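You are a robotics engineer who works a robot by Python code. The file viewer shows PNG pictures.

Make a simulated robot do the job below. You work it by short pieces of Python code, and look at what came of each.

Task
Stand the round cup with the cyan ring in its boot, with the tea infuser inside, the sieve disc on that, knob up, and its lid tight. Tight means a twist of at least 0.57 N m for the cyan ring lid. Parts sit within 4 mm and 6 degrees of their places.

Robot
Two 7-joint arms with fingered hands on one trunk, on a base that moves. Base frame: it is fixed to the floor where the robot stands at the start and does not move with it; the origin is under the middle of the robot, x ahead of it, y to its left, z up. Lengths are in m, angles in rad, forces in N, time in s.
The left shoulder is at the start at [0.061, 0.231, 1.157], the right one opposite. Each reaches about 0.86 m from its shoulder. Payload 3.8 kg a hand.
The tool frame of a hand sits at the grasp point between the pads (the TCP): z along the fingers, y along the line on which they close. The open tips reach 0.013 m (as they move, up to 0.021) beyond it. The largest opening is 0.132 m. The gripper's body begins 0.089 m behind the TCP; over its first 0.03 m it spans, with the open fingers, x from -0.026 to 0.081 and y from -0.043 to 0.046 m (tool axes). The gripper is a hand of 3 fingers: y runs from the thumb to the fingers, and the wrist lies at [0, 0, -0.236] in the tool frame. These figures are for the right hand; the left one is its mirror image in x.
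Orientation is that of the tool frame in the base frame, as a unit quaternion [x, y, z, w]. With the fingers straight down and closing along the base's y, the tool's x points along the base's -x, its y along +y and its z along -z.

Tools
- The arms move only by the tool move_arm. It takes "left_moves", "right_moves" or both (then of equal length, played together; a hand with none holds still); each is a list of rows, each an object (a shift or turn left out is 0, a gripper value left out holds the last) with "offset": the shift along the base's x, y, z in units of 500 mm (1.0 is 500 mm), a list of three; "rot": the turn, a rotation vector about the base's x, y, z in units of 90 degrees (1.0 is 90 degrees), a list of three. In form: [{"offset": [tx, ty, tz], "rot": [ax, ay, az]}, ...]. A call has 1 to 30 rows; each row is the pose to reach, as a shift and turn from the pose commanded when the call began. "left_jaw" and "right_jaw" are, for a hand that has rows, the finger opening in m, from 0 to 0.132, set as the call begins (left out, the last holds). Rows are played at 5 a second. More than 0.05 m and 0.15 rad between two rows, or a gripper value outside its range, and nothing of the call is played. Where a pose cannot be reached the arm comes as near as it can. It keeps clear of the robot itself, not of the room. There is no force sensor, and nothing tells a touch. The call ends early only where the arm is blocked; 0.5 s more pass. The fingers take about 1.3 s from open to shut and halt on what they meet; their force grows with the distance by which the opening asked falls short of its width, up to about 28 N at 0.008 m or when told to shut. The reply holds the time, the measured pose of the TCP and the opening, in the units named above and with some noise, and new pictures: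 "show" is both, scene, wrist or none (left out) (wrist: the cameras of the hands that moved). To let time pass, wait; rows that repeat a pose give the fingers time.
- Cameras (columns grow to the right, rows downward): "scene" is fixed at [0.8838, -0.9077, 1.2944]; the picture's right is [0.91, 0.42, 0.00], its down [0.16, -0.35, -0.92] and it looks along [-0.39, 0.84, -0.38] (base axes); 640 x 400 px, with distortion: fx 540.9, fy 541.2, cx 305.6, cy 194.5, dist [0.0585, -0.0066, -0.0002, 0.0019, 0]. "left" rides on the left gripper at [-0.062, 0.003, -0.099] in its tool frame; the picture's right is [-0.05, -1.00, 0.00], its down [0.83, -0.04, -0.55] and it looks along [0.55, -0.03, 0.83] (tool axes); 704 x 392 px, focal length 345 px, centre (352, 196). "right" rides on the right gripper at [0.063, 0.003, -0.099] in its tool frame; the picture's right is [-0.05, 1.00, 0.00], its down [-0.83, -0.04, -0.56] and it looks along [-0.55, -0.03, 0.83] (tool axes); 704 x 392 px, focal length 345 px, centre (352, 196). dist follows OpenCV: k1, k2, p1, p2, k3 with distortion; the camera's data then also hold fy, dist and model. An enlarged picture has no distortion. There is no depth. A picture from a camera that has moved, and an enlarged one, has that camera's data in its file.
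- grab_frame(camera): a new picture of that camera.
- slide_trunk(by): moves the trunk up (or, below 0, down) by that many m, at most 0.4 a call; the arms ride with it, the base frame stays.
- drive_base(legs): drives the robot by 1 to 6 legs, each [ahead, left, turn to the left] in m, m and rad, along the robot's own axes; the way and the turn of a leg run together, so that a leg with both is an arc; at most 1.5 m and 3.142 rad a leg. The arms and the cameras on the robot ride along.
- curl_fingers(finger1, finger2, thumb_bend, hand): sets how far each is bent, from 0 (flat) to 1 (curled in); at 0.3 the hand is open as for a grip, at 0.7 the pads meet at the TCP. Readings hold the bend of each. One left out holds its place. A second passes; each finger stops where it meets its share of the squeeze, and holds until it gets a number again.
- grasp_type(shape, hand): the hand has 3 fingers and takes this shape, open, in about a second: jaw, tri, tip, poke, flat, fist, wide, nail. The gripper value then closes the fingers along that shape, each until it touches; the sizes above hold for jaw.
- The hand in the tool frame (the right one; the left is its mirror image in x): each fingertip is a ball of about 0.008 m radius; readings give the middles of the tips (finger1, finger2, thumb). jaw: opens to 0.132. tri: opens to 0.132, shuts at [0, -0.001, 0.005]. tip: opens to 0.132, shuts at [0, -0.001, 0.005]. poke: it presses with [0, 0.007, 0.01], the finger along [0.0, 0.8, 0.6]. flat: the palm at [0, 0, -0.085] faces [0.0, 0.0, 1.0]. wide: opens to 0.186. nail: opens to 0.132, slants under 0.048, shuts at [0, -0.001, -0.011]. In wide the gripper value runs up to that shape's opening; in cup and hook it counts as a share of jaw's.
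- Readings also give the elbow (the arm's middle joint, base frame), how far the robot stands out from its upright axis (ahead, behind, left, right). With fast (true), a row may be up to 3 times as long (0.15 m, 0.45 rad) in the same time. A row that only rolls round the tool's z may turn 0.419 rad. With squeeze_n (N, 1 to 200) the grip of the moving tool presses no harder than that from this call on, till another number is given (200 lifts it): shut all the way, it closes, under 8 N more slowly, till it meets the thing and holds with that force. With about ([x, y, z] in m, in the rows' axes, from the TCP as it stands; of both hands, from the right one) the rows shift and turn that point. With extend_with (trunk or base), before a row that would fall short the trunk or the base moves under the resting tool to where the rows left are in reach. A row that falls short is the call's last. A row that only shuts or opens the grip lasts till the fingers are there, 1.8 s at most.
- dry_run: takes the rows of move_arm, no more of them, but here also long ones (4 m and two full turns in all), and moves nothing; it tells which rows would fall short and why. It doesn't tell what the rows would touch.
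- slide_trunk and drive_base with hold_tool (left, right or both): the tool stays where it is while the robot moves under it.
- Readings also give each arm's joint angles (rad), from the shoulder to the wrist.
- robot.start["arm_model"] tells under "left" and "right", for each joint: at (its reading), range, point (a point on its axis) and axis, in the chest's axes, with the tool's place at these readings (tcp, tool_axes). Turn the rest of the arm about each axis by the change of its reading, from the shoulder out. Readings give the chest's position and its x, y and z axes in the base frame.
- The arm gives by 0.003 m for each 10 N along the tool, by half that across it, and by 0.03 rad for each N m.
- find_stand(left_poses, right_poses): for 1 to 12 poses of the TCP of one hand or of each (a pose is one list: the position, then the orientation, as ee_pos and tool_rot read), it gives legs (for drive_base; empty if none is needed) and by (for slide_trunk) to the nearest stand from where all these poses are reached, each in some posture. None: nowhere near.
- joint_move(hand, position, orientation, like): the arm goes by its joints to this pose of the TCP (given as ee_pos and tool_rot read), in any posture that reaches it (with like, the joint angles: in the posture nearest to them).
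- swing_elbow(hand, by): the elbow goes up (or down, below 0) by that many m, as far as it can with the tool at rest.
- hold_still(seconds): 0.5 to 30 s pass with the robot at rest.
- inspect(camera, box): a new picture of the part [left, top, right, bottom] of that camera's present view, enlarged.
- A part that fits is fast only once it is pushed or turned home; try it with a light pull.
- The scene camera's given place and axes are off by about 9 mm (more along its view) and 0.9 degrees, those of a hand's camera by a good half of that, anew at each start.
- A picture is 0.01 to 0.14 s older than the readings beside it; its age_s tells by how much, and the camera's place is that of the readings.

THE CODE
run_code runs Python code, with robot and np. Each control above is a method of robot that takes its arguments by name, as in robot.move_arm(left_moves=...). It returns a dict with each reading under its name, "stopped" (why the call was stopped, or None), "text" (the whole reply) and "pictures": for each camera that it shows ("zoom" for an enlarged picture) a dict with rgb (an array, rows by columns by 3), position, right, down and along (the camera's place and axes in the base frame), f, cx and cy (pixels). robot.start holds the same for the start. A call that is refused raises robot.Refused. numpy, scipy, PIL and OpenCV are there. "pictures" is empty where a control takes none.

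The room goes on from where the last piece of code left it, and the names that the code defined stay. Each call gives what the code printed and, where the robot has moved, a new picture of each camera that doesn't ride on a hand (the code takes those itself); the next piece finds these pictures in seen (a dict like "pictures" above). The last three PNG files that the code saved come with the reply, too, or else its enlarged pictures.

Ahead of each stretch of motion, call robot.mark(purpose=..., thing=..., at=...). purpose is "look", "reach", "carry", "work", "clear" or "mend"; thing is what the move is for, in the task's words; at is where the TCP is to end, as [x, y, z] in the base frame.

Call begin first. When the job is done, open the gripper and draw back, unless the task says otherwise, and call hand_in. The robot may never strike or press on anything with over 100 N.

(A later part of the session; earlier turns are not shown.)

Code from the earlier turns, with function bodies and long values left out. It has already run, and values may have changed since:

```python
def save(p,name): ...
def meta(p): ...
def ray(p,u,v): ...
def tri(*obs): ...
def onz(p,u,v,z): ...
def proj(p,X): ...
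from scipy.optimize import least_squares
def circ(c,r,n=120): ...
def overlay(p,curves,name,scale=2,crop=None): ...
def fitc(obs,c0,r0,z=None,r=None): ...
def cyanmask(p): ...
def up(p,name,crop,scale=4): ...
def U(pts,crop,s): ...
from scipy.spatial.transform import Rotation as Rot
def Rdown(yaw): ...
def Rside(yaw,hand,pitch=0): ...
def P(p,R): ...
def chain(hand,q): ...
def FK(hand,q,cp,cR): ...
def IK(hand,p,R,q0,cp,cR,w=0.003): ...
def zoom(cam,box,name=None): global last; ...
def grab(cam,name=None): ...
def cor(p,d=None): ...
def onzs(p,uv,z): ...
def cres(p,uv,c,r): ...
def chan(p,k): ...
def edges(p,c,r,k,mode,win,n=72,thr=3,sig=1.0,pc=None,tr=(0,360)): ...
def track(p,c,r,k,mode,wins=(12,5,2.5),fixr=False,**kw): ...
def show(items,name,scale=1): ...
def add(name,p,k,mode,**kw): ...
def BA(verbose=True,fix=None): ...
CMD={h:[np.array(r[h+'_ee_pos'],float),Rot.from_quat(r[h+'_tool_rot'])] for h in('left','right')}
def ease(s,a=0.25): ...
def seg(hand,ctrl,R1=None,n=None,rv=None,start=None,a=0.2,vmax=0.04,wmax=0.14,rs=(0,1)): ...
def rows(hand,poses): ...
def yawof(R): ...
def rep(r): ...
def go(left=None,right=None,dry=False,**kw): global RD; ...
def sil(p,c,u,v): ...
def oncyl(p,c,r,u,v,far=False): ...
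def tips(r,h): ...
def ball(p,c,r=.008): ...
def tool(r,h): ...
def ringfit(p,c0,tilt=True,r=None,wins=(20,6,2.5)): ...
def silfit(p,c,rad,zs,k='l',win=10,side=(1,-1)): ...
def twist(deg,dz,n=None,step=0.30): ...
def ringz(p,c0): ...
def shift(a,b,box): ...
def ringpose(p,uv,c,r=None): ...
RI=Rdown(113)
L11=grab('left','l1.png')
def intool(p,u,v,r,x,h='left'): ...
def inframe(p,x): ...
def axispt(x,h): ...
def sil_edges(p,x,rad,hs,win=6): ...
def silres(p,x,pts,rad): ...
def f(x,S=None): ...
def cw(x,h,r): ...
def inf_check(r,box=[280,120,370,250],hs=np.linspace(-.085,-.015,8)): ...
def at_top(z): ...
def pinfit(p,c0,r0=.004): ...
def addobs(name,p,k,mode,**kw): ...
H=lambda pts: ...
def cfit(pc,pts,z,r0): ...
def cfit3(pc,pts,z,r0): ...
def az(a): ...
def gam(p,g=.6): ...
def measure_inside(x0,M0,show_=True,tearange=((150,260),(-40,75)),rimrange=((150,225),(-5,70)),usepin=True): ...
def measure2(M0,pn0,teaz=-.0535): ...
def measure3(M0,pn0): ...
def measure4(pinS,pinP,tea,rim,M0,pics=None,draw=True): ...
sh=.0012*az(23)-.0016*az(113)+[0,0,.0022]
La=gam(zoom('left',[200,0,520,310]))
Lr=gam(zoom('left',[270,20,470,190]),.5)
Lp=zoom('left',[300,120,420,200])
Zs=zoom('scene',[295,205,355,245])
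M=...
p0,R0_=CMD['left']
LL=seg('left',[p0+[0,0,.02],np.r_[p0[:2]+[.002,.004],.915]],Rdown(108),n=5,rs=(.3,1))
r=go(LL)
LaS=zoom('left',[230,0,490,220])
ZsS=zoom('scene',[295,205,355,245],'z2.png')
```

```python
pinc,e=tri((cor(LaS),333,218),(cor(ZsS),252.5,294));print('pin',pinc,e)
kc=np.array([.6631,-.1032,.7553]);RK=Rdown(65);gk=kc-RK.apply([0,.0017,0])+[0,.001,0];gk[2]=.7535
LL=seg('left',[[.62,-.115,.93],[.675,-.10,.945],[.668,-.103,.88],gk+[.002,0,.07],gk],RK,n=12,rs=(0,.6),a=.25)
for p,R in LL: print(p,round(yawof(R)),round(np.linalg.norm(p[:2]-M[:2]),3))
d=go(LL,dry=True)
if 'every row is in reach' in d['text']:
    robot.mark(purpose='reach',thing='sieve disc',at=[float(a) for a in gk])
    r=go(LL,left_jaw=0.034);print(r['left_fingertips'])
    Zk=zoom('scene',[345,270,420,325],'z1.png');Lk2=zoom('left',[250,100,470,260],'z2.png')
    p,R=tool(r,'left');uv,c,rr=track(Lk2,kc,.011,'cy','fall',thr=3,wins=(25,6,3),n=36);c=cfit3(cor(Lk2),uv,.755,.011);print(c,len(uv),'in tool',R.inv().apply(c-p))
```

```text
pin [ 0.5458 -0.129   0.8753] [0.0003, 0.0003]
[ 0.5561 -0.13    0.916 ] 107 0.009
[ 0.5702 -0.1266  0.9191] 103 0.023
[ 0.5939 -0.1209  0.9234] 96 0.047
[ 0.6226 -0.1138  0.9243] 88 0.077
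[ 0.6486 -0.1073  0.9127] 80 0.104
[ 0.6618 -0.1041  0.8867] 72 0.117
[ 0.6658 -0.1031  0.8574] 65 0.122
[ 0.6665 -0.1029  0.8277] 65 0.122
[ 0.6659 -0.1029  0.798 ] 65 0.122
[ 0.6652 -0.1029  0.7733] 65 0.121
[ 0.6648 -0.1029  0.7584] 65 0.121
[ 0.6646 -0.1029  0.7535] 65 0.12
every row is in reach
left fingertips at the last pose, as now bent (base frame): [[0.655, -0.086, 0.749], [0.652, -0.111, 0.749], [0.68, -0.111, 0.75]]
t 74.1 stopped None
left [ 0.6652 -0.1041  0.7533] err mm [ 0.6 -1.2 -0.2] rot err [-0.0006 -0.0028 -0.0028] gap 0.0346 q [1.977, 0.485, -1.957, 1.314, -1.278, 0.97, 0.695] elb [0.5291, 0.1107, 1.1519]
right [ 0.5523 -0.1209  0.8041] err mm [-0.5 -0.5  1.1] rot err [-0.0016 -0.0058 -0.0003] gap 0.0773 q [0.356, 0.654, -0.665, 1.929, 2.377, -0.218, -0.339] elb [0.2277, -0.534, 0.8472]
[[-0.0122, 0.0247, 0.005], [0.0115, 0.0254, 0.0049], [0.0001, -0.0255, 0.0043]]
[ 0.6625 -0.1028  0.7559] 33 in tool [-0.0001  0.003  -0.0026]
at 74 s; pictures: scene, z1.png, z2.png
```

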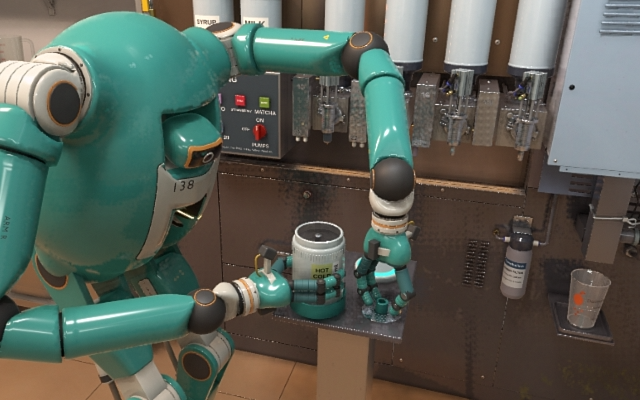

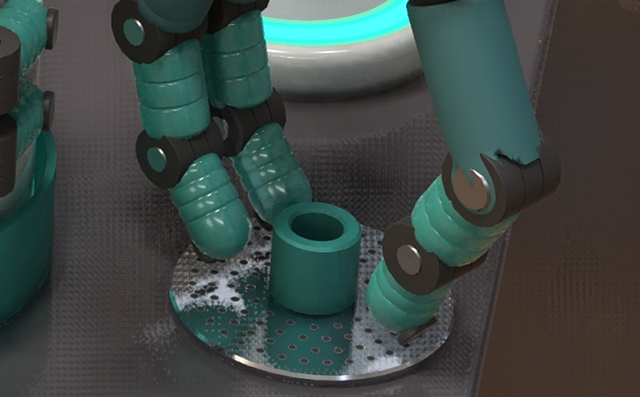

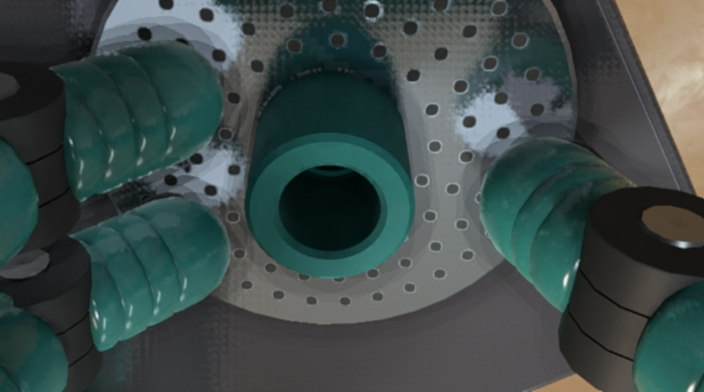

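```python
r=go([tuple(CMD['left'])],left_jaw=0.0135,squeeze_n=8);print(r['left_fingertips'],r['left_bend'])
Lk2=zoom('left',[250,100,470,260],'z2.png');Zk=zoom('scene',[345,270,420,325],'z1.png')
p,R=tool(r,'left');uv,c,rr=track(Lk2,c,.011,'cy','fall',thr=3,wins=(15,6,3),n=36);c=cfit3(cor(Lk2),uv,.755,.011);kn_t=R.inv().apply(c-p);print(c,len(uv),'in tool',kn_t)
```

```text
t 75.5 stopped None
left [ 0.6653 -0.1041  0.7536] err mm [ 0.7 -1.2  0.1] rot err [-0.0006 -0.0028 -0.0012] gap 0.0159 q [1.977, 0.485, -1.957, 1.314, -1.278, 0.97, 0.696] elb [0.5291, 0.1107, 1.1519]
right [ 0.5523 -0.1209  0.8041] err mm [-0.5 -0.5  1.1] rot err [-0.001  -0.0039  0.0016] gap 0.0773 q [0.356, 0.654, -0.665, 1.929, 2.377, -0.218, -0.339] elb [0.2277, -0.534, 0.8472]
[[-0.0123, 0.0151, 0.0057], [0.0118, 0.0144, 0.0048], [0.0002, -0.0165, 0.0029]] [0.66, 0.66, 0.65]
[ 0.6636 -0.1029  0.7576] 21 in tool [-0.0004  0.0021 -0.004 ]
at 76 s; pictures: scene, z2.png, z1.png
```

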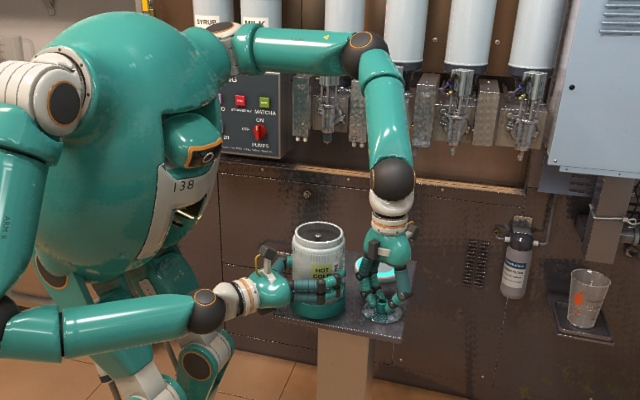

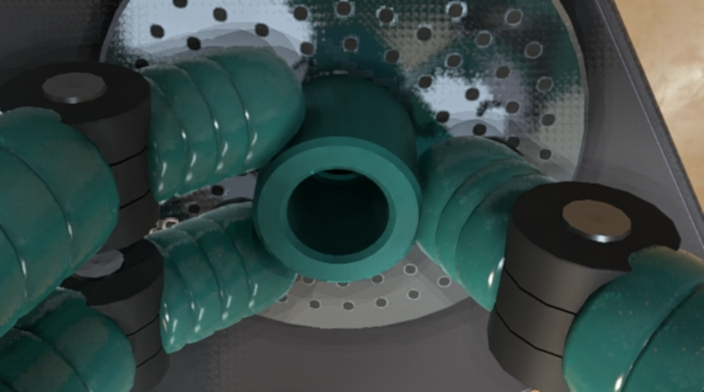

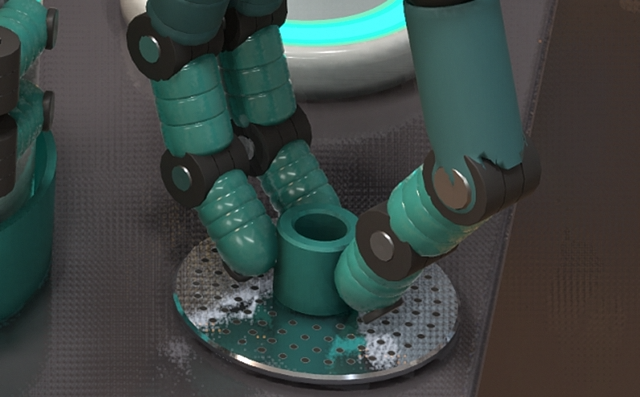

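```python
kn_t=np.array([-.0002,.0021,-.0026]);aim=np.array([.5465,-.1295])
hv=np.r_[aim,0]-RI.apply([kn_t[0],kn_t[1],0])+[0,.0008,0];hv[2]=.909
g0=CMD['left'][0]
LL=seg('left',[g0+[0,0,.08],g0+[0,0,.17],g0+[-.01,0,.205],hv+[.02,.005,.035],hv+[0,0,.022],hv],RI,n=13,rs=(.15,.9),a=.3)
for p,R in LL: print(p,round(yawof(R)),round(np.linalg.norm(p[:2]-M[:2]),3))
robot.mark(purpose='carry',thing='sieve disc',at=[float(hv[0]),float(hv[1]),.881])
r=go(LL);print(r['left_fingertips'])
Zd=zoom('scene',[290,195,350,240],'z1.png');Ld=zoom('left',[210,20,510,290]);overlay(Ld,[],'z2.png',2)
```

```text
[ 0.6646 -0.1029  0.7575] 65 0.12
[ 0.6646 -0.1029  0.7693] 65 0.12
[ 0.6645 -0.1029  0.7891] 65 0.12
[ 0.664  -0.103   0.8168] 70 0.12
[ 0.6621 -0.1033  0.8476] 77 0.118
[ 0.6573 -0.1041  0.8781] 84 0.113
[ 0.6467 -0.1062  0.9069] 91 0.102
[ 0.6259 -0.1105  0.9288] 98 0.081
[ 0.5972 -0.1168  0.937 ] 105 0.052
[ 0.5706 -0.1228  0.9331] 111 0.024
[ 0.5541 -0.1267  0.9233] 113 0.008
[ 0.5488 -0.128   0.9129] 113 0.002
[ 0.5485 -0.1281  0.909 ] 113 0.002
t 78.4 stopped None
left [ 0.5485 -0.1288  0.9087] err mm [-0.  -0.7 -0.3] rot err [-0.     -0.     -0.0044] gap 0.0159 q [2.409, 0.616, -1.981, 1.85, -1.101, 0.955, 1.836] elb [0.4889, 0.1171, 1.3073]
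right [ 0.5523 -0.1209  0.804 ] err mm [-0.5 -0.5  1. ] rot err [-0.001  -0.0039  0.0016] gap 0.0773 q [0.34, 0.635, -0.66, 1.902, 2.379, -0.239, -0.349] elb [0.2238, -0.5313, 0.852]
[[-0.0123, 0.0151, 0.0057], [0.0118, 0.0144, 0.0048], [-0.0005, -0.0147, 0.003]]
at 78 s; pictures: scene, z1.png, z2.png
```

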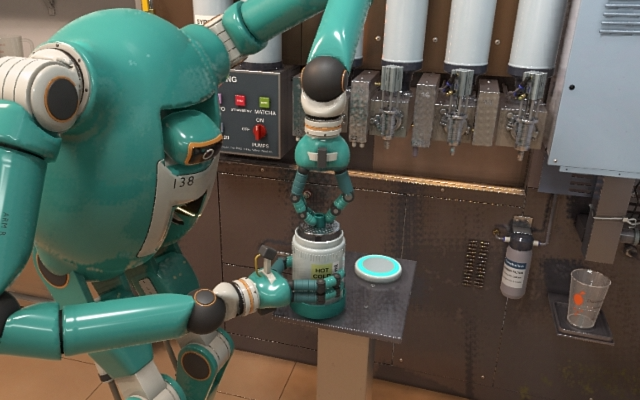

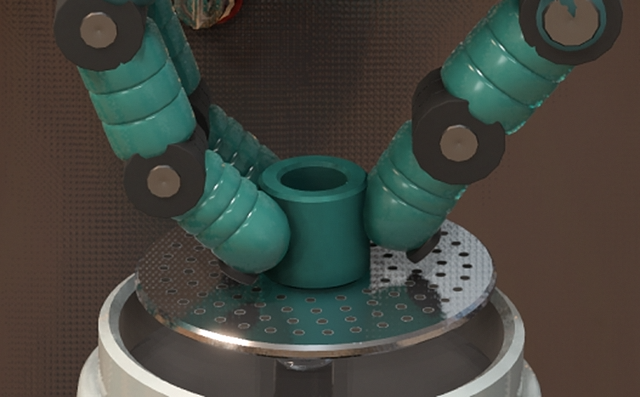

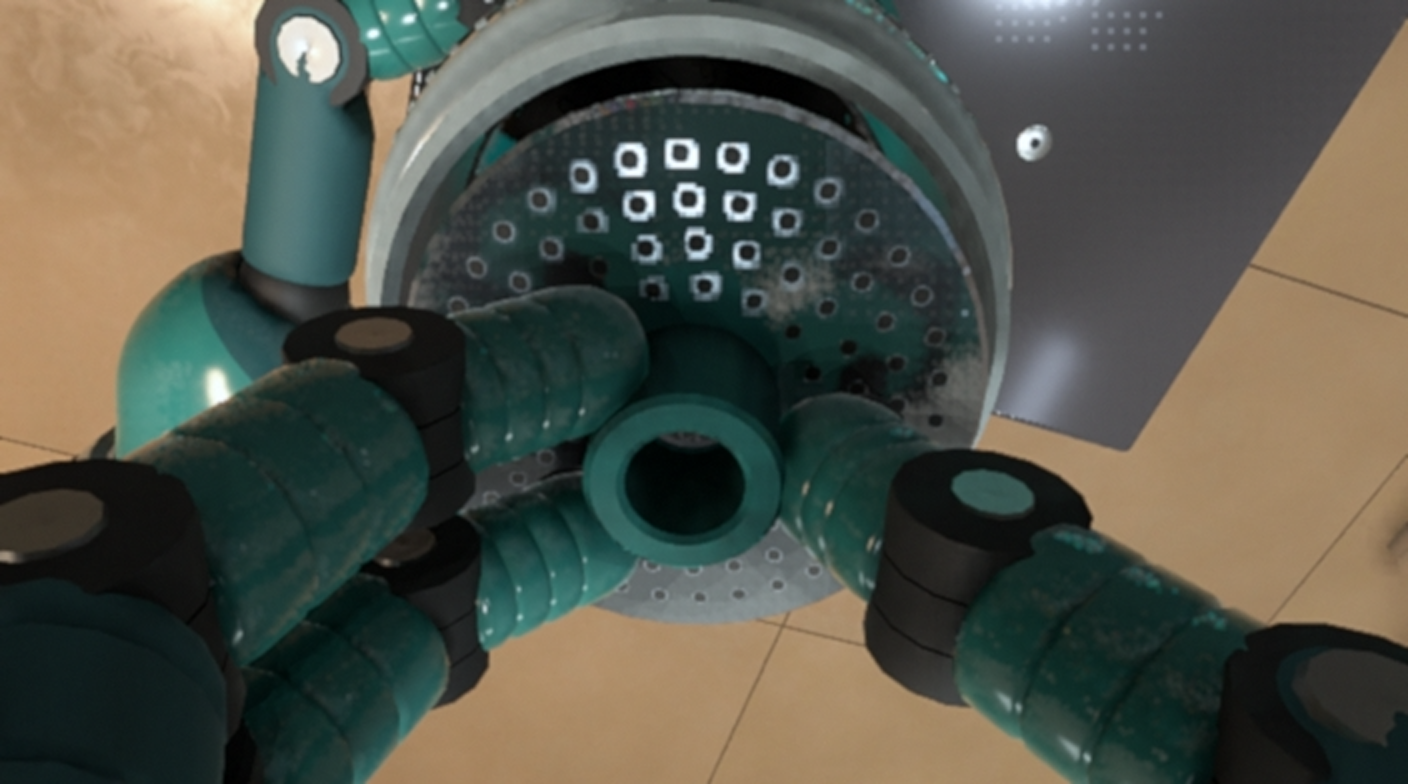

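```python
def mouth_off(La,M,trs=(((45,175),36),)):
    ML=M-[0,0,.0012]
    for w in(7,3):
        uvm=np.vstack([edges(La,ML,.0384,'l','rise',w,thr=2,tr=t,n=n) for t,n in trs])
        s=least_squares(lambda x:cres(cor(La),uvm,np.r_[x,ML[2]],.0384)*La['f'],ML[:2],x_scale=1e-3,loss='cauchy');ML=np.r_[s.x,ML[2]]
    return ML+[0,0,.0012]-M,uvm
Zd2=zoom('scene',[290,205,350,250])
for w in(6,3):
    uvS=edges(Zd2,M,.0427,'l','fall',w,thr=3,tr=(170,420));s=least_squares(lambda x:cres(cor(Zd2),uvS,np.r_[x,.8815],.0427)*Zd2['f'],M[:2],x_scale=1e-3,loss='cauchy');M=np.r_[s.x,.8815]
off,uvm=mouth_off(Ld,M,(((80,150),24),));print('mouth',M,'off',off*1e3)
discL=H([(410,295),(445,215),(530,135),(620,97),(700,88),(790,105),(880,155),(950,230),(988,330),(985,420),(830,595),(700,624),(600,606)])
knobL=H([(583,480),(610,420),(685,393),(760,422),(783,482),(755,542),(683,567),(612,543)])
discS=[(135,281),(496,270),(160,236),(470,228),(200,333),(310,349),(430,326)]
knobS=[(261,179),(366,176),(313,156),(313,200)]
def dfit(x):
    xl=np.r_[x[:3]+off,x[3:]]
    return np.r_[cres(inframe(Ld,xl),discL,np.zeros(3),.036)*Ld['f'],cres(inframe(Ld,xl),knobL,np.array([0,0,.0195]),.0111)*Ld['f'],cres(inframe(Zd,x),discS,np.zeros(3),.036)*Zd['f']/2,cres(inframe(Zd,x),knobS,np.array([0,0,.0195]),.0111)*Zd['f']/2]
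s=least_squares(dfit,np.r_[.547,-.129,.891,0,0],x_scale=[1e-3]*3+[1e-2]*2,loss='soft_l1');xd=s.x;print(xd,np.degrees(xd[3:]),s.fun.round(1))
for nm,X in(('disc',xd[:3]),('knob',axispt(xd,.0195)),('pin',pinc)):
    d=(X-M)*1e3;print(nm,'az23 %.1f az113 %.1f z %.1f'%(d@az(23),d@az(113),d[2]))
print('pin az23 now',sil(Zd,M,275,380),sil(Zd,M,333,380))
xl=np.r_[xd[:3]+off,xd[3:]]
overlay(cor(Ld),[cw(xl,0,.036),cw(xl,.0195,.0111),circ(M+off-[0,0,.0012],.0384)],'z2.png',2);overlay(cor(Zd),[cw(xd,0,.036),cw(xd,.0195,.0111),circ(M,.0427),circ(pinc,.006)],'z1.png',2)
```

```text
mouth [ 0.5473 -0.1301  0.8815] off [-0.9275  0.621   0.    ]
[ 0.5474 -0.1287  0.8934  0.0193 -0.0461] [ 1.1073 -2.6426] [ 1.1  0.8  0.7 -0.4 -1.2 -0.5  1.2  1.   0.4 -0.4  1.2  0.1  0.9  1.4
  1.5  0.4 -0.4  1.9  1.2  0.2 -0.8 -0.3  0.1  0.   0.3  0.6  0.3  1.4
  2.   1.2 -0.4  1.6]
disc az23 0.6 az113 1.2 z 11.9
knob az23 -0.4 az113 1.2 z 31.4
pin az23 -1.0 az113 1.6 z -6.2
pin az23 now (0.007, 0.869) (0.0047, 0.8693)
at 78 s; pictures: z2.png, z1.png
```

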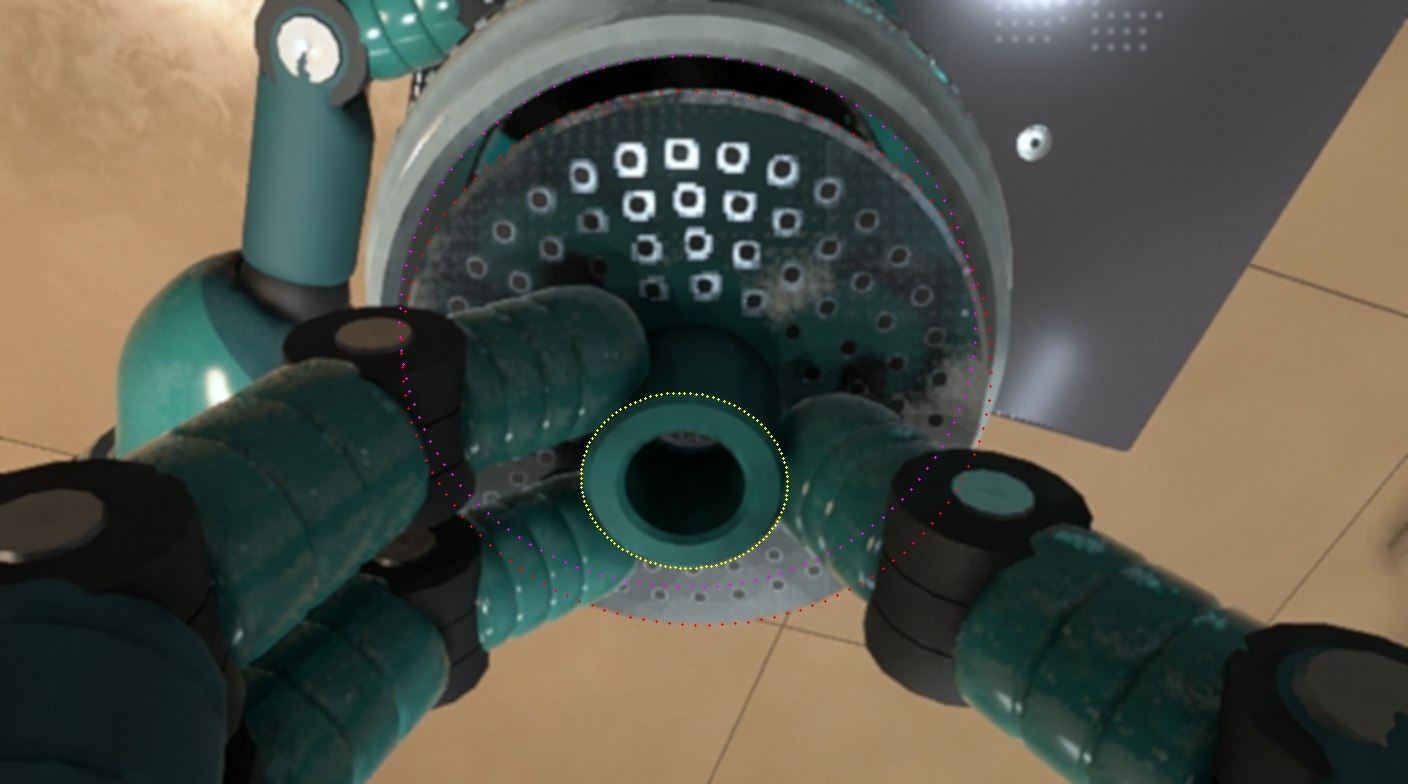

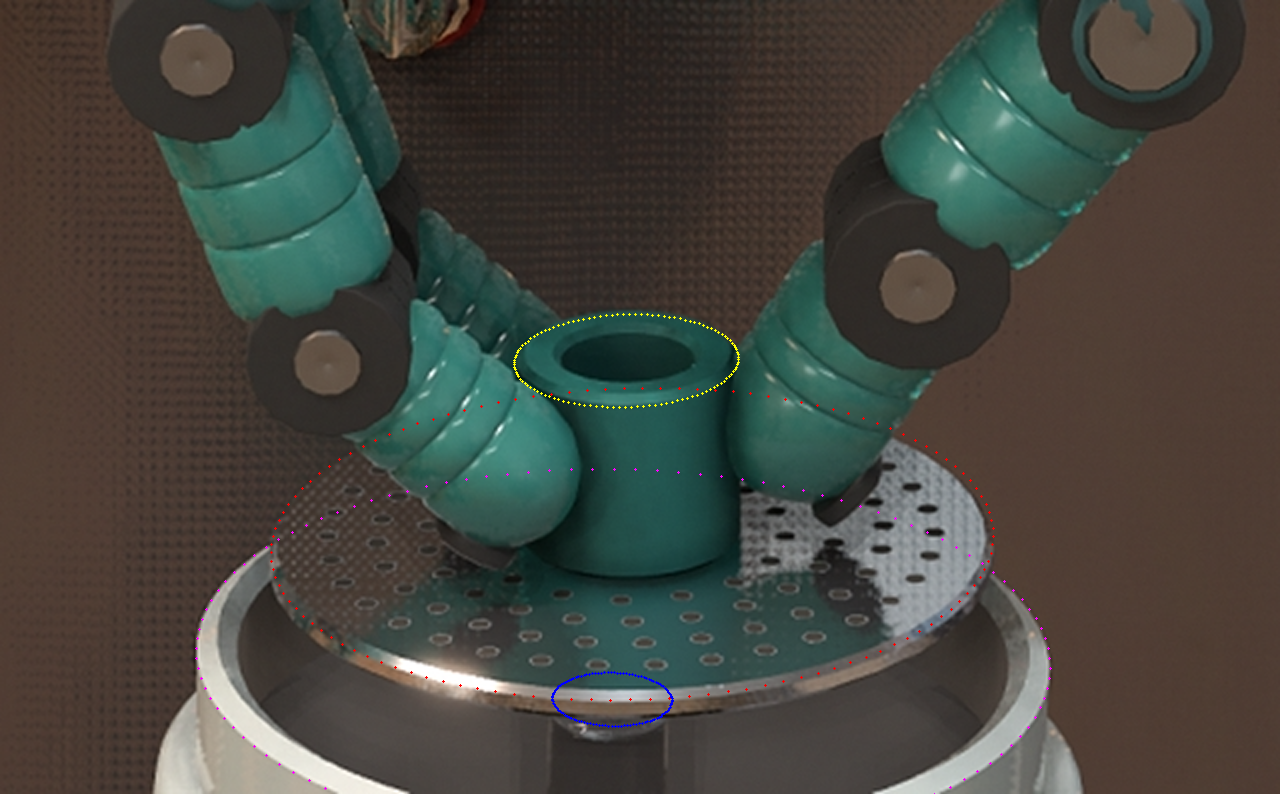

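```python
p0,R0_=CMD['left'];RD2=Rot.from_rotvec(.046*az(113))*R0_;q0=p0-.0007*az(23)+.0004*az(113)
LL=[(p0*.5+q0*.5+[0,0,-.001],Rot.from_rotvec(.025*az(113))*R0_)]+[(np.r_[q0[:2],z],RD2) for z in(.905,.900,.895,.891,.887,.883,.880)]
r=go(LL);print(r['left_fingertips'])
Zd=zoom('scene',[290,200,350,245],'z1.png');Ld=zoom('left',[210,20,510,290]);overlay(gam(Ld,.8),[],'z2.png',2)
```

```text
t 80.3 stopped None
left [ 0.5483 -0.1288  0.8805] err mm [ 0.6 -0.8  0.5] rot err [ 0.0005  0.0003 -0.0055] gap 0.0159 q [2.337, 0.599, -1.993, 1.82, -1.112, 0.922, 1.808] elb [0.4986, 0.1176, 1.2818]
right [ 0.5523 -0.1209  0.8041] err mm [-0.5 -0.5  1.1] rot err [-0.0008 -0.007   0.0004] gap 0.0773 q [0.342, 0.637, -0.66, 1.902, 2.379, -0.239, -0.349] elb [0.2238, -0.5313, 0.852]
[[-0.0123, 0.0151, 0.0057], [0.0118, 0.0144, 0.0048], [-0.0005, -0.0147, 0.003]]
at 80 s; pictures: scene, z1.png, z2.png
```

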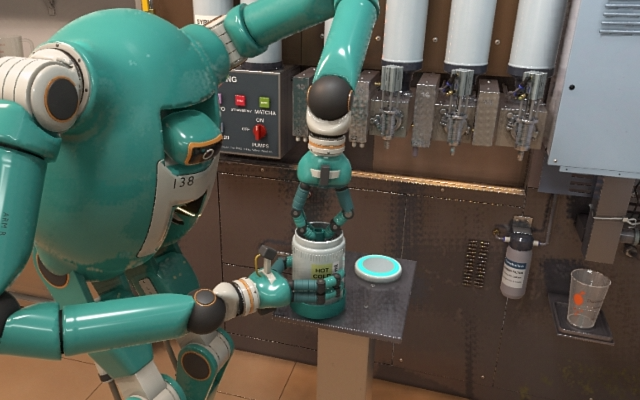

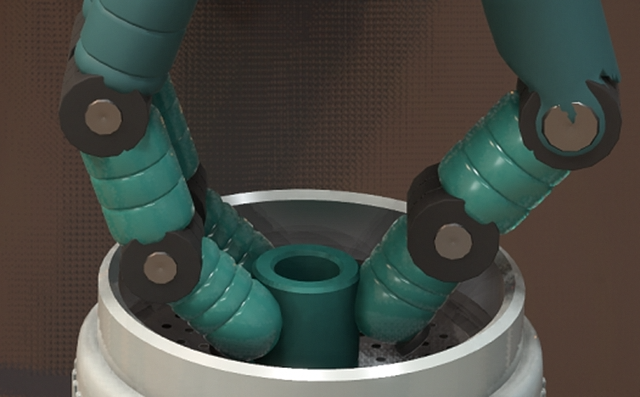

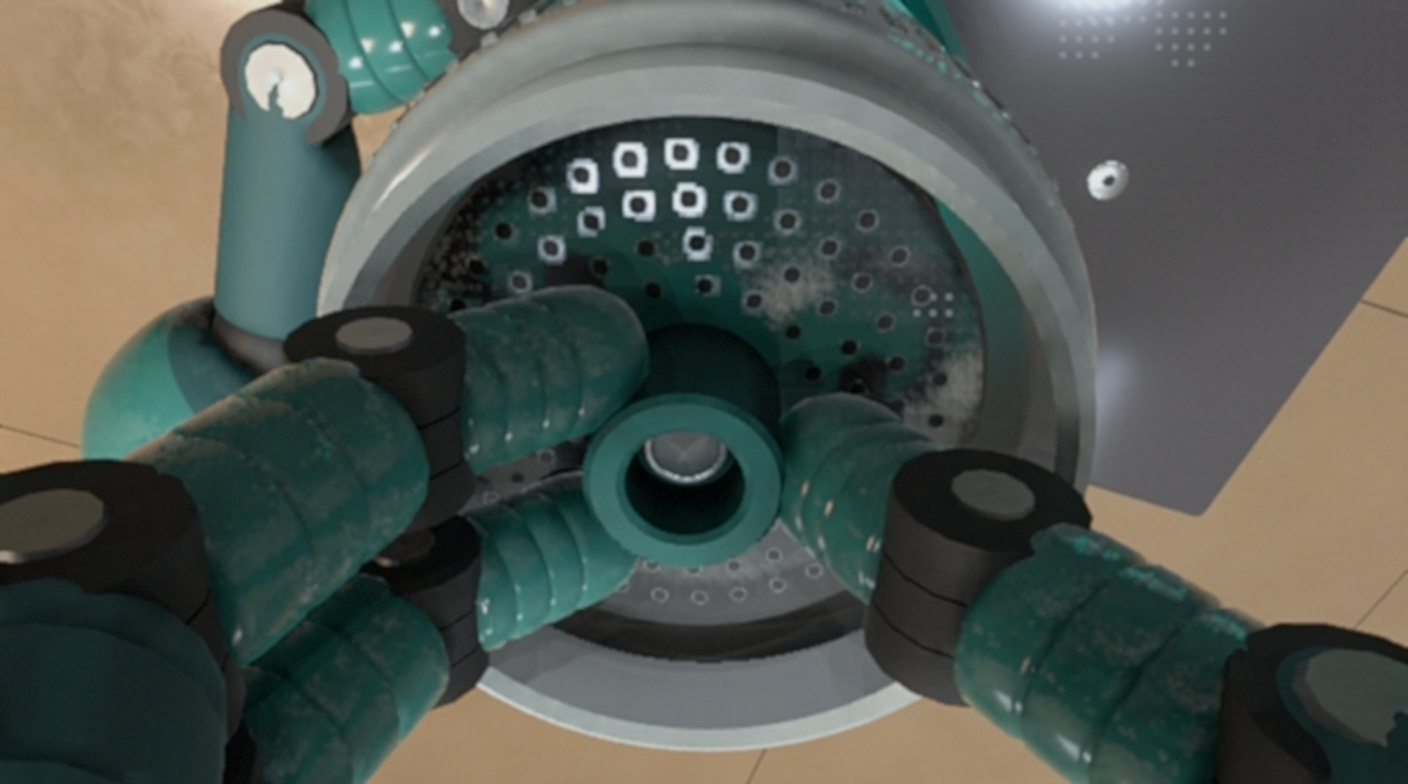

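```python
robot.mark(purpose='clear',thing='sieve disc',at=[float(CMD['left'][0][0]),float(CMD['left'][0][1]),.915])
r=go([tuple(CMD['left'])],left_jaw=0.0215);print(r['left_fingertips'])
Zd=zoom('scene',[290,200,350,245],'z1.png');Ld=zoom('left',[210,20,510,290]);overlay(gam(Ld,.8),[],'z2.png',2)
```

```text
t 81.4 stopped None
left [ 0.5482 -0.129   0.8808] err mm [ 0.5 -1.   0.8] rot err [-0.0023 -0.0003 -0.0055] gap 0.0209 q [2.337, 0.599, -1.991, 1.822, -1.112, 0.922, 1.808] elb [0.4986, 0.1176, 1.2818]
right [ 0.5523 -0.1209  0.804 ] err mm [-0.5 -0.5  1. ] rot err [-0.0016 -0.0058 -0.0003] gap 0.0773 q [0.34, 0.635, -0.66, 1.901, 2.379, -0.239, -0.349] elb [0.2238, -0.5313, 0.852]
[[-0.012, 0.0175, 0.0054], [0.0127, 0.0168, 0.0047], [0.0008, -0.0176, 0.0042]]
at 81 s; pictures: scene, z1.png, z2.png
```

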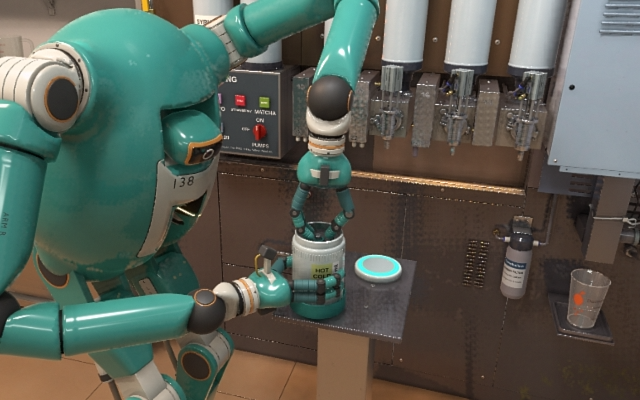

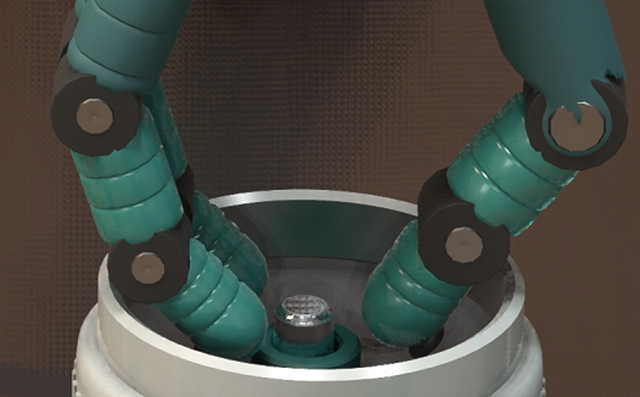

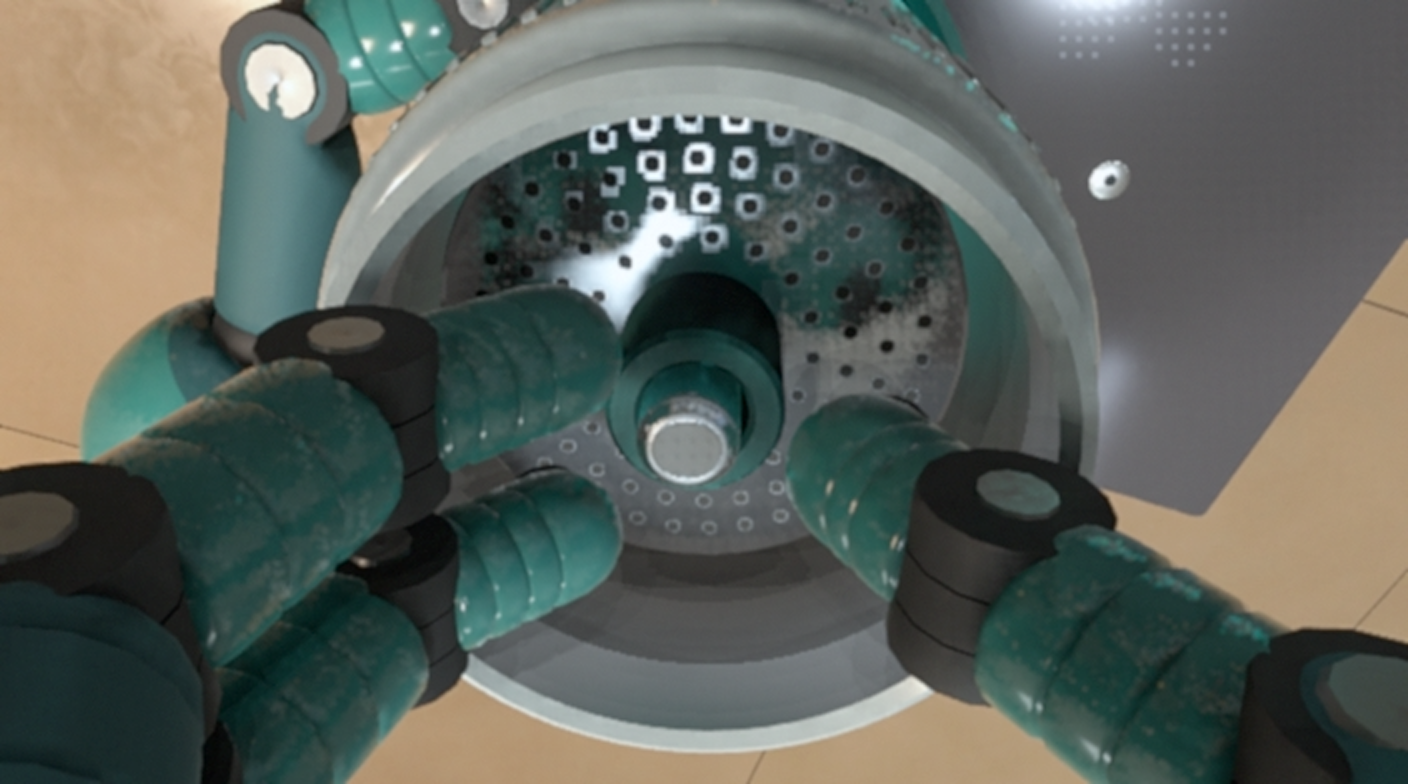

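```python
off,uvm=mouth_off(gam(Ld),M,(((70,160),24),((275,315),10)));print('off',off*1e3)
discL=H([(444,270),(460,205),(968,310),(958,240),(955,385),(700,554),(640,547),(780,542)])
knobL=H([(608,405),(632,352),(695,330),(760,355),(783,405),(762,462),(715,487),(625,455)])
pt,e=tri((cor(Ld),343,225),(cor(Zd),304.5,305));print('pin',pt,e,(pt-M)*1e3)
def dfit(x):
    xl=np.r_[x[:3]+off,x[3:]]
    return np.r_[cres(inframe(Ld,xl),discL,np.zeros(3),.0357)*Ld['f'],cres(inframe(Ld,xl),knobL,np.array([0,0,.0195]),.011)*Ld['f'],cres(inframe(Zd,x),[(361,345),(340,328),(255,345)],np.array([0,0,.0195]),.011)*Zd['f']/2]
s=least_squares(dfit,np.r_[.546,-.129,.847,0,0],x_scale=[1e-3]*3+[1e-2]*2,loss='soft_l1');xd=s.x;print('disc',xd[:3],(xd[:3]-M)*1e3,'tilt',np.degrees(xd[3:]),s.fun.round(1),'pin top over disc top',pt[2]-xd[2])
Zl3=zoom('scene',[345,245,415,290]);uv,c,rr=track(Zl3,np.array([.616,.038,.749]),.0426,'cy','fall',thr=15,wins=(30,8,3));print('lid',c,rr,len(uv),cfit3(cor(Zl3),uv,.749,.0426))
print('lid from the hand camera earlier',ringfit(L11,np.array([.616,.04,.749]),wins=(10,4,2))[:3])
show([(Zl3,[uv])],'z1.png')
```

```text
off [ 0.431  -0.6251  0.    ]
pin [ 0.5461 -0.1301  0.8759] [0.0001, 0.0001] [-1.2146 -0.0297 -5.5792]
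disc [ 0.5464 -0.1293  0.8471] [ -0.855    0.7747 -34.4435] tilt [0.3721 0.2286] [-0.1 -2.3 -0.5 -1.1 -0.2 -0.7 -1.1  0.5  1.4  0.3  0.5  0.6  1.8  1.1
  0.3  0.9  0.4  0.7  1.2] pin top over disc top 0.028864369574895687
lid [0.6127 0.0298 0.749 ] 0.0426099085920712 68 [0.6127 0.0297 0.7491]
lid from the hand camera earlier (array([0.6126, 0.0311, 0.7489]), 55, 0.09)
at 81 s; pictures: z1.png
```

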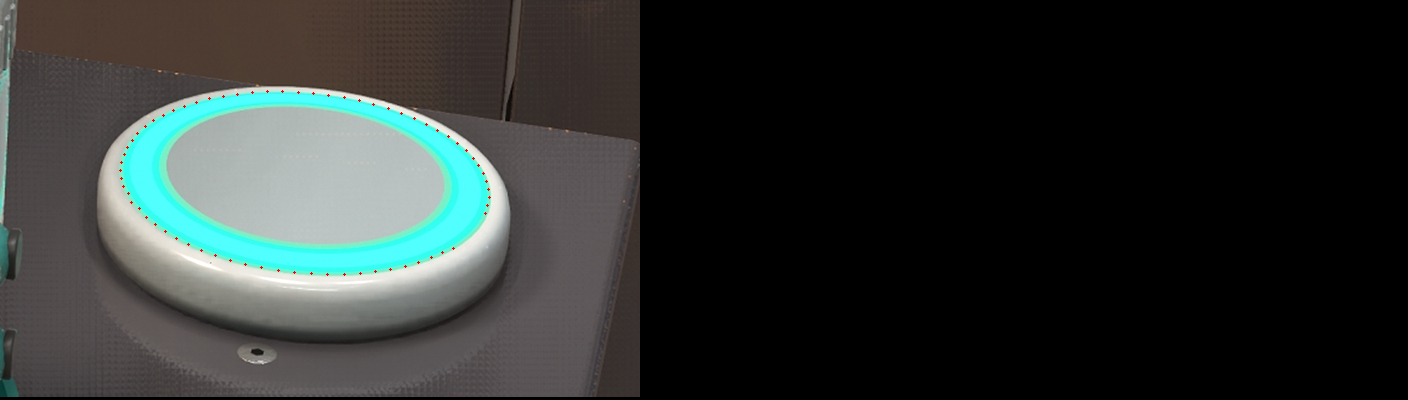

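```python
p0,R0_=CMD['left']
r=go([(np.r_[p0[:2],z],R0_) for z in(.887,.902)])
lidT=np.array([.6127,.0302,.749]);RL=Rdown(175);gl=np.r_[lidT[:2]+[0,.001],.7468]
LL=seg('left',[[.553,-.118,.955],[.6127,.03,.99],[.6127,.031,.90],[.6127,.031,.83],gl],RL,n=13,rs=(.05,.75),a=.25)
for p,R in LL: print(p,round(yawof(R)),round(np.linalg.norm(p[:2]-M[:2]),3))
d=go(LL,dry=True)
if 'every row is in reach' in d['text']:
    robot.mark(purpose='reach',thing='cyan ring lid',at=[float(a) for a in gl])
    r=go(LL,left_jaw=0.116,squeeze_n=200);print(r['left_fingertips'],tips(r,'left'))
    Zl3=zoom('scene',[335,230,425,295],'z1.png');L20=grab('left','l1.png')
    p,R=tool(r,'left');c,n,e,uv=ringfit(L20,lidT);print(c,n,e,'in tool',R.inv().apply(c-p))
```

```text
t 82.3 stopped None
left [ 0.5477 -0.1284  0.9021] err mm [-0.  -0.4  0.1] rot err [-0.0023 -0.0003 -0.0055] gap 0.0227 q [2.367, 0.625, -1.967, 1.826, -1.079, 0.962, 1.791] elb [0.4937, 0.1222, 1.2963]
right [ 0.5523 -0.1209  0.804 ] err mm [-0.5 -0.5  1. ] rot err [-0.0003 -0.0051  0.0048] gap 0.0773 q [0.34, 0.635, -0.66, 1.901, 2.379, -0.239, -0.351] elb [0.2238, -0.5313, 0.852]
[ 0.5484 -0.1265  0.9072] 113 0.004
[ 0.5522 -0.1177  0.9203] 114 0.013
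[ 0.561  -0.0969  0.9353] 121 0.036
[ 0.5737 -0.0658  0.9448] 130 0.07
[ 0.587  -0.0332  0.9432] 139 0.105
[ 0.5988 -0.004   0.9277] 148 0.136
[0.6067 0.0157 0.8997] 157 0.157
[0.6106 0.0257 0.866 ] 166 0.168
[0.6122 0.0297 0.8309] 175 0.173
[0.6126 0.0309 0.7958] 175 0.174
[0.6127 0.0311 0.7686] 175 0.174
[0.6127 0.0312 0.7522] 175 0.174
[0.6127 0.0312 0.7468] 175 0.174
every row is in reach
left fingertips at the last pose, as now bent (base frame): [[0.599, 0.014, 0.742], [0.623, 0.011, 0.742], [0.614, 0.051, 0.743]]
Traceback (most recent call last):
  File "code90", line 9, in <module>
    r=go(LL,left_jaw=0.116,squeeze_n=200);print(r['left_fingertips'],tips(r,'left'))
  File "code13", line 45, in go
    r=robot.move_arm(**a,**kw);RD=r
Refused: row 4 steps farther than a row can; nothing moved
at 82 s; pictures: scene
```

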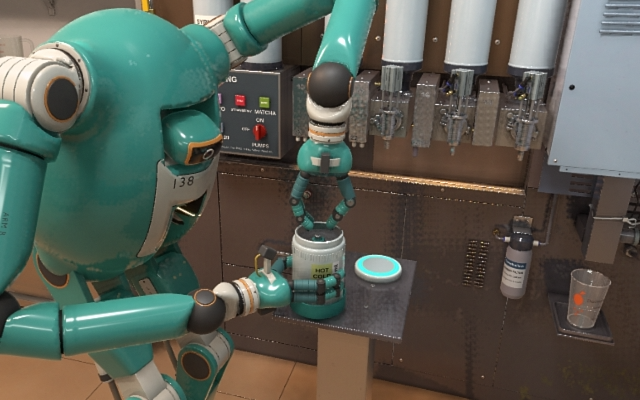

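```python
LL=seg('left',[[.553,-.118,.955],[.6127,.03,.99],[.6127,.031,.90],[.6127,.031,.83],gl],RL,n=14,rs=(0,.85),a=.28)
robot.mark(purpose='reach',thing='cyan ring lid',at=[float(a) for a in gl])
r=go(LL,left_jaw=0.116,squeeze_n=200);print(r['left_fingertips'],tips(r,'left'))
Zl3=zoom('scene',[335,230,425,295],'z1.png');L20=grab('left','l1.png')
p,R=tool(r,'left');c,n,e,uv=ringfit(L20,lidT);print(c,n,e,'in tool',R.inv().apply(c-p))
```

```text
t 85.4 stopped None
left [0.6125 0.0304 0.7465] err mm [-0.2 -0.8 -0.3] rot err [-0.0001 -0.002  -0.0028] gap 0.1151 q [2.136, 0.747, -2.332, 1.745, -1.299, 0.628, 2.651] elb [0.5149, 0.1846, 1.2207]
right [ 0.5524 -0.1208  0.8041] err mm [-0.4 -0.4  1.1] rot err [-0.0003 -0.0051 -0.0015] gap 0.0772 q [0.351, 0.648, -0.663, 1.916, 2.382, -0.227, -0.346] elb [0.2264, -0.5318, 0.8505]
[[-0.0118, 0.0656, 0.0048], [0.0118, 0.0647, 0.0059], [0.0007, -0.067, 0.0045]] [[ 0.5949 -0.0339  0.7417]
 [ 0.6184 -0.0351  0.7406]
 [ 0.6192  0.0971  0.742 ]]
[0.6118 0.0312 0.7488] 72 0.15 in tool [-0.0008 -0.0008 -0.0023]
at 85 s; pictures: scene, z1.png, l1.png
```

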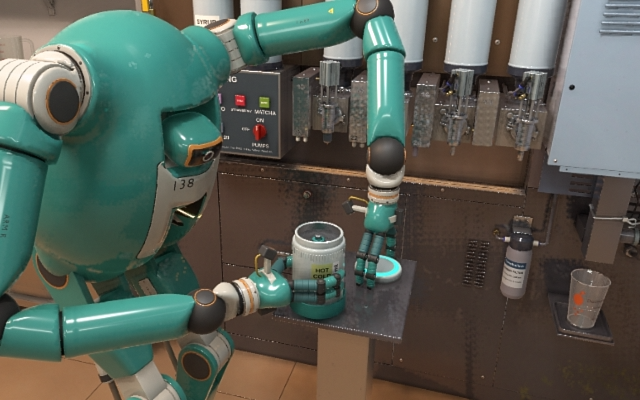

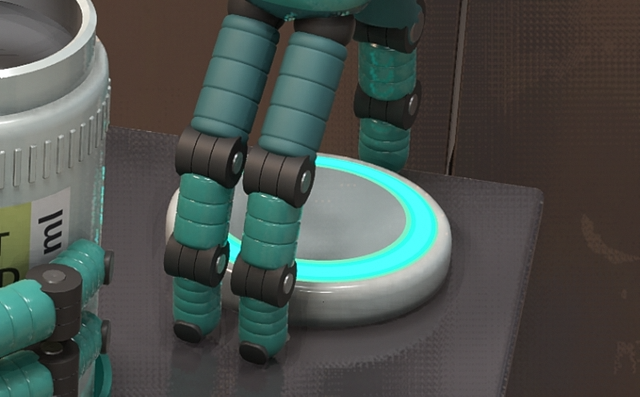

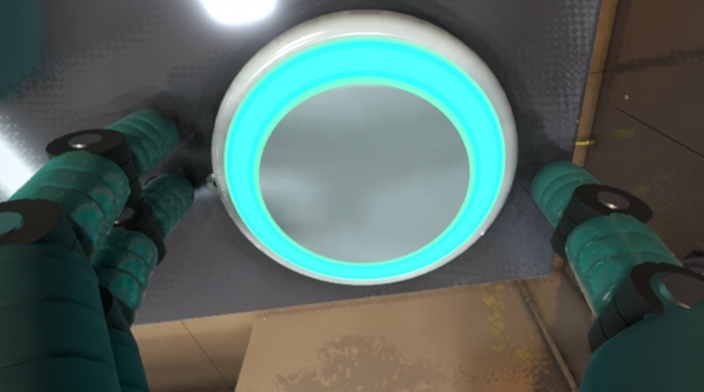

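```python
r=go([tuple(CMD['left'])],left_jaw=0.0);print(r['left_fingertips'],r['left_bend'])
Zl3=zoom('scene',[335,230,425,295],'z1.png');L21=grab('left','l1.png')
p,R=tool(r,'left');c,n,e,uv=ringfit(L21,lidT);print(c,n,e,'in tool',R.inv().apply(c-p),ringpose(L21,uv,c))
```

```text
t 87.1 stopped None
left [0.6126 0.0305 0.7469] err mm [-0.1 -0.7  0.1] rot err [ 0.0019 -0.0021 -0.0028] gap 0.0845 q [2.138, 0.747, -2.334, 1.745, -1.299, 0.628, 2.651] elb [0.5149, 0.1846, 1.2207]
right [ 0.5523 -0.1209  0.8041] err mm [-0.5 -0.5  1.1] rot err [-0.0003 -0.0051 -0.0015] gap 0.0772 q [0.351, 0.648, -0.663, 1.916, 2.382, -0.227, -0.347] elb [0.2249, -0.5323, 0.8523]
[[-0.0116, 0.0487, 0.0051], [0.0121, 0.0494, 0.0046], [0.0007, -0.0552, 0.0042]] [0.45, 0.45, 0.43]
[0.6124 0.0324 0.7491] 71 0.25 in tool [-0.0004 -0.0019 -0.0022] (array([0.6124, 0.0325, 0.7491]), array([-0.4, -0.1]), 0.14)
at 87 s; pictures: scene, z1.png, l1.png
```

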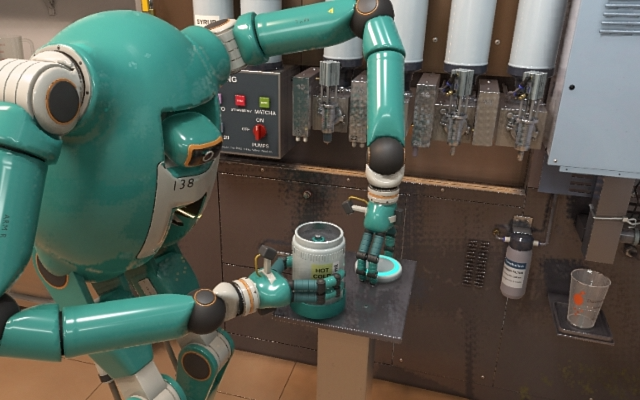

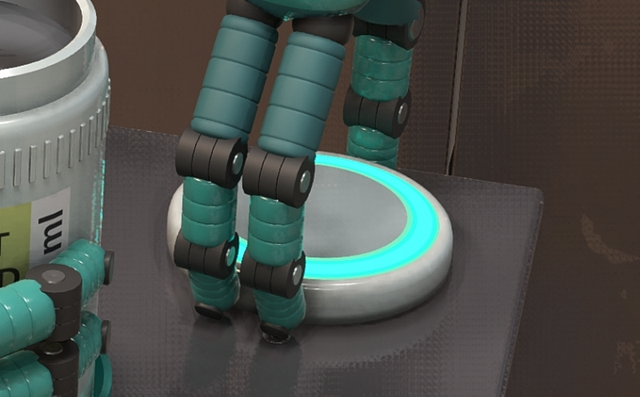

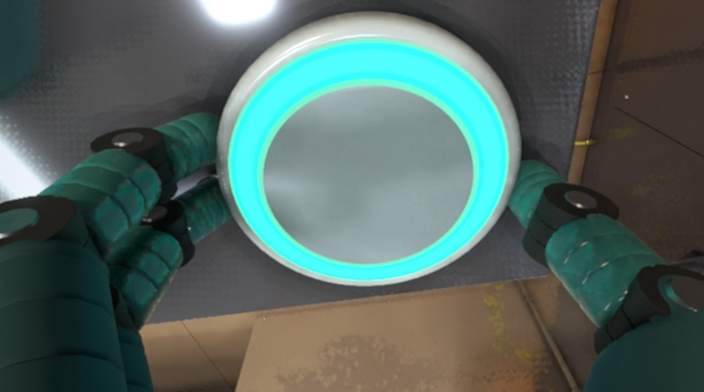

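```python
ld_t=np.array([-.0004,-.0012,-.0022]);RS=Rdown(200)
hv=np.r_[M[:2],0]-RS.apply([ld_t[0],ld_t[1],0])+[0,.0008,0];hv[2]=.9005
g0=CMD['left'][0]
LL=seg('left',[g0+[0,0,.08],g0+[0,0,.16],g0+[-.003,-.01,.215],hv+[.01,.03,.045],hv+[0,0,.025],hv],RS,n=14,rs=(.3,.95),a=.28)
for p,R in LL: print(p,round(yawof(R)),round(np.linalg.norm(p[:2]-M[:2]),3))
d=go(LL,dry=True)
if 'every row is in reach' in d['text']:
    robot.mark(purpose='carry',thing='cyan ring lid',at=[float(hv[0]),float(hv[1]),.888])
    r=go(LL);print(r['left_fingertips']);print([l for l in r['text'].split('\n') if 'allow' in l])
    Zl4=zoom('scene',[280,200,360,255],'z1.png');L22=grab('left','l1.png');R22=grab('right')
    p,R=tool(r,'left');c,n,e,uv=ringfit(L22,p+R.apply(ld_t));print(c,n,e,'in tool',R.inv().apply(c-p),ringpose(L22,uv,c))
```

```text
[0.6127 0.0312 0.751 ] 175 0.174
[0.6127 0.0312 0.7636] 175 0.174
[0.6126 0.0311 0.7846] 175 0.174
[0.6123 0.0302 0.8139] 175 0.173
[0.6111 0.027  0.8466] 175 0.17
[0.6079 0.0191 0.8784] 179 0.161
[0.6015 0.0031 0.9062] -177 0.144
[ 0.5915 -0.0215  0.9252] -173 0.117
[ 0.5795 -0.0508  0.9337] -170 0.086
[ 0.5672 -0.0813  0.9335] -166 0.053
[ 0.5567 -0.1077  0.9264] -162 0.024
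[ 0.5503 -0.1242  0.9155] -160 0.007
[ 0.5482 -0.1299  0.9047] -160 0.001
[ 0.5481 -0.1303  0.9005] -160 0.001
every row is in reach
left fingertips at the last pose, as now bent (base frame): [[0.553, -0.181, 0.896], [0.576, -0.173, 0.896], [0.529, -0.079, 0.897]]
t 90.3 stopped None
left [ 0.5475 -0.1317  0.9009] err mm [-0.6 -1.4  0.4] rot err [ 0.     -0.      0.0006] gap 0.0801 q [2.686, 0.4, -2.351, 1.834, -0.607, 0.649, 3.018] elb [0.443, 0.0382, 1.3609]
right [ 0.5523 -0.1208  0.804 ] err mm [-0.5 -0.4  1. ] rot err [-0.0003 -0.0051  0.0009] gap 0.0772 q [0.346, 0.642, -0.661, 1.909, 2.382, -0.232, -0.351] elb [0.2238, -0.5335, 0.8499]
[[-0.0116, 0.0487, 0.0051], [0.0121, 0.0494, 0.0046], [-0.0001, -0.0528, 0.0044]]
["left joints allow a turn about the tool's z of: [6.283, -0.349]"]
[ 0.5467 -0.1291  0.9023] 72 0.34 in tool [ 0.0002 -0.0027 -0.0014] (array([ 0.5467, -0.129 ,  0.9025]), array([-0.5,  0.4]), 0.13)
at 90 s; pictures: scene, z1.png, l1.png
```

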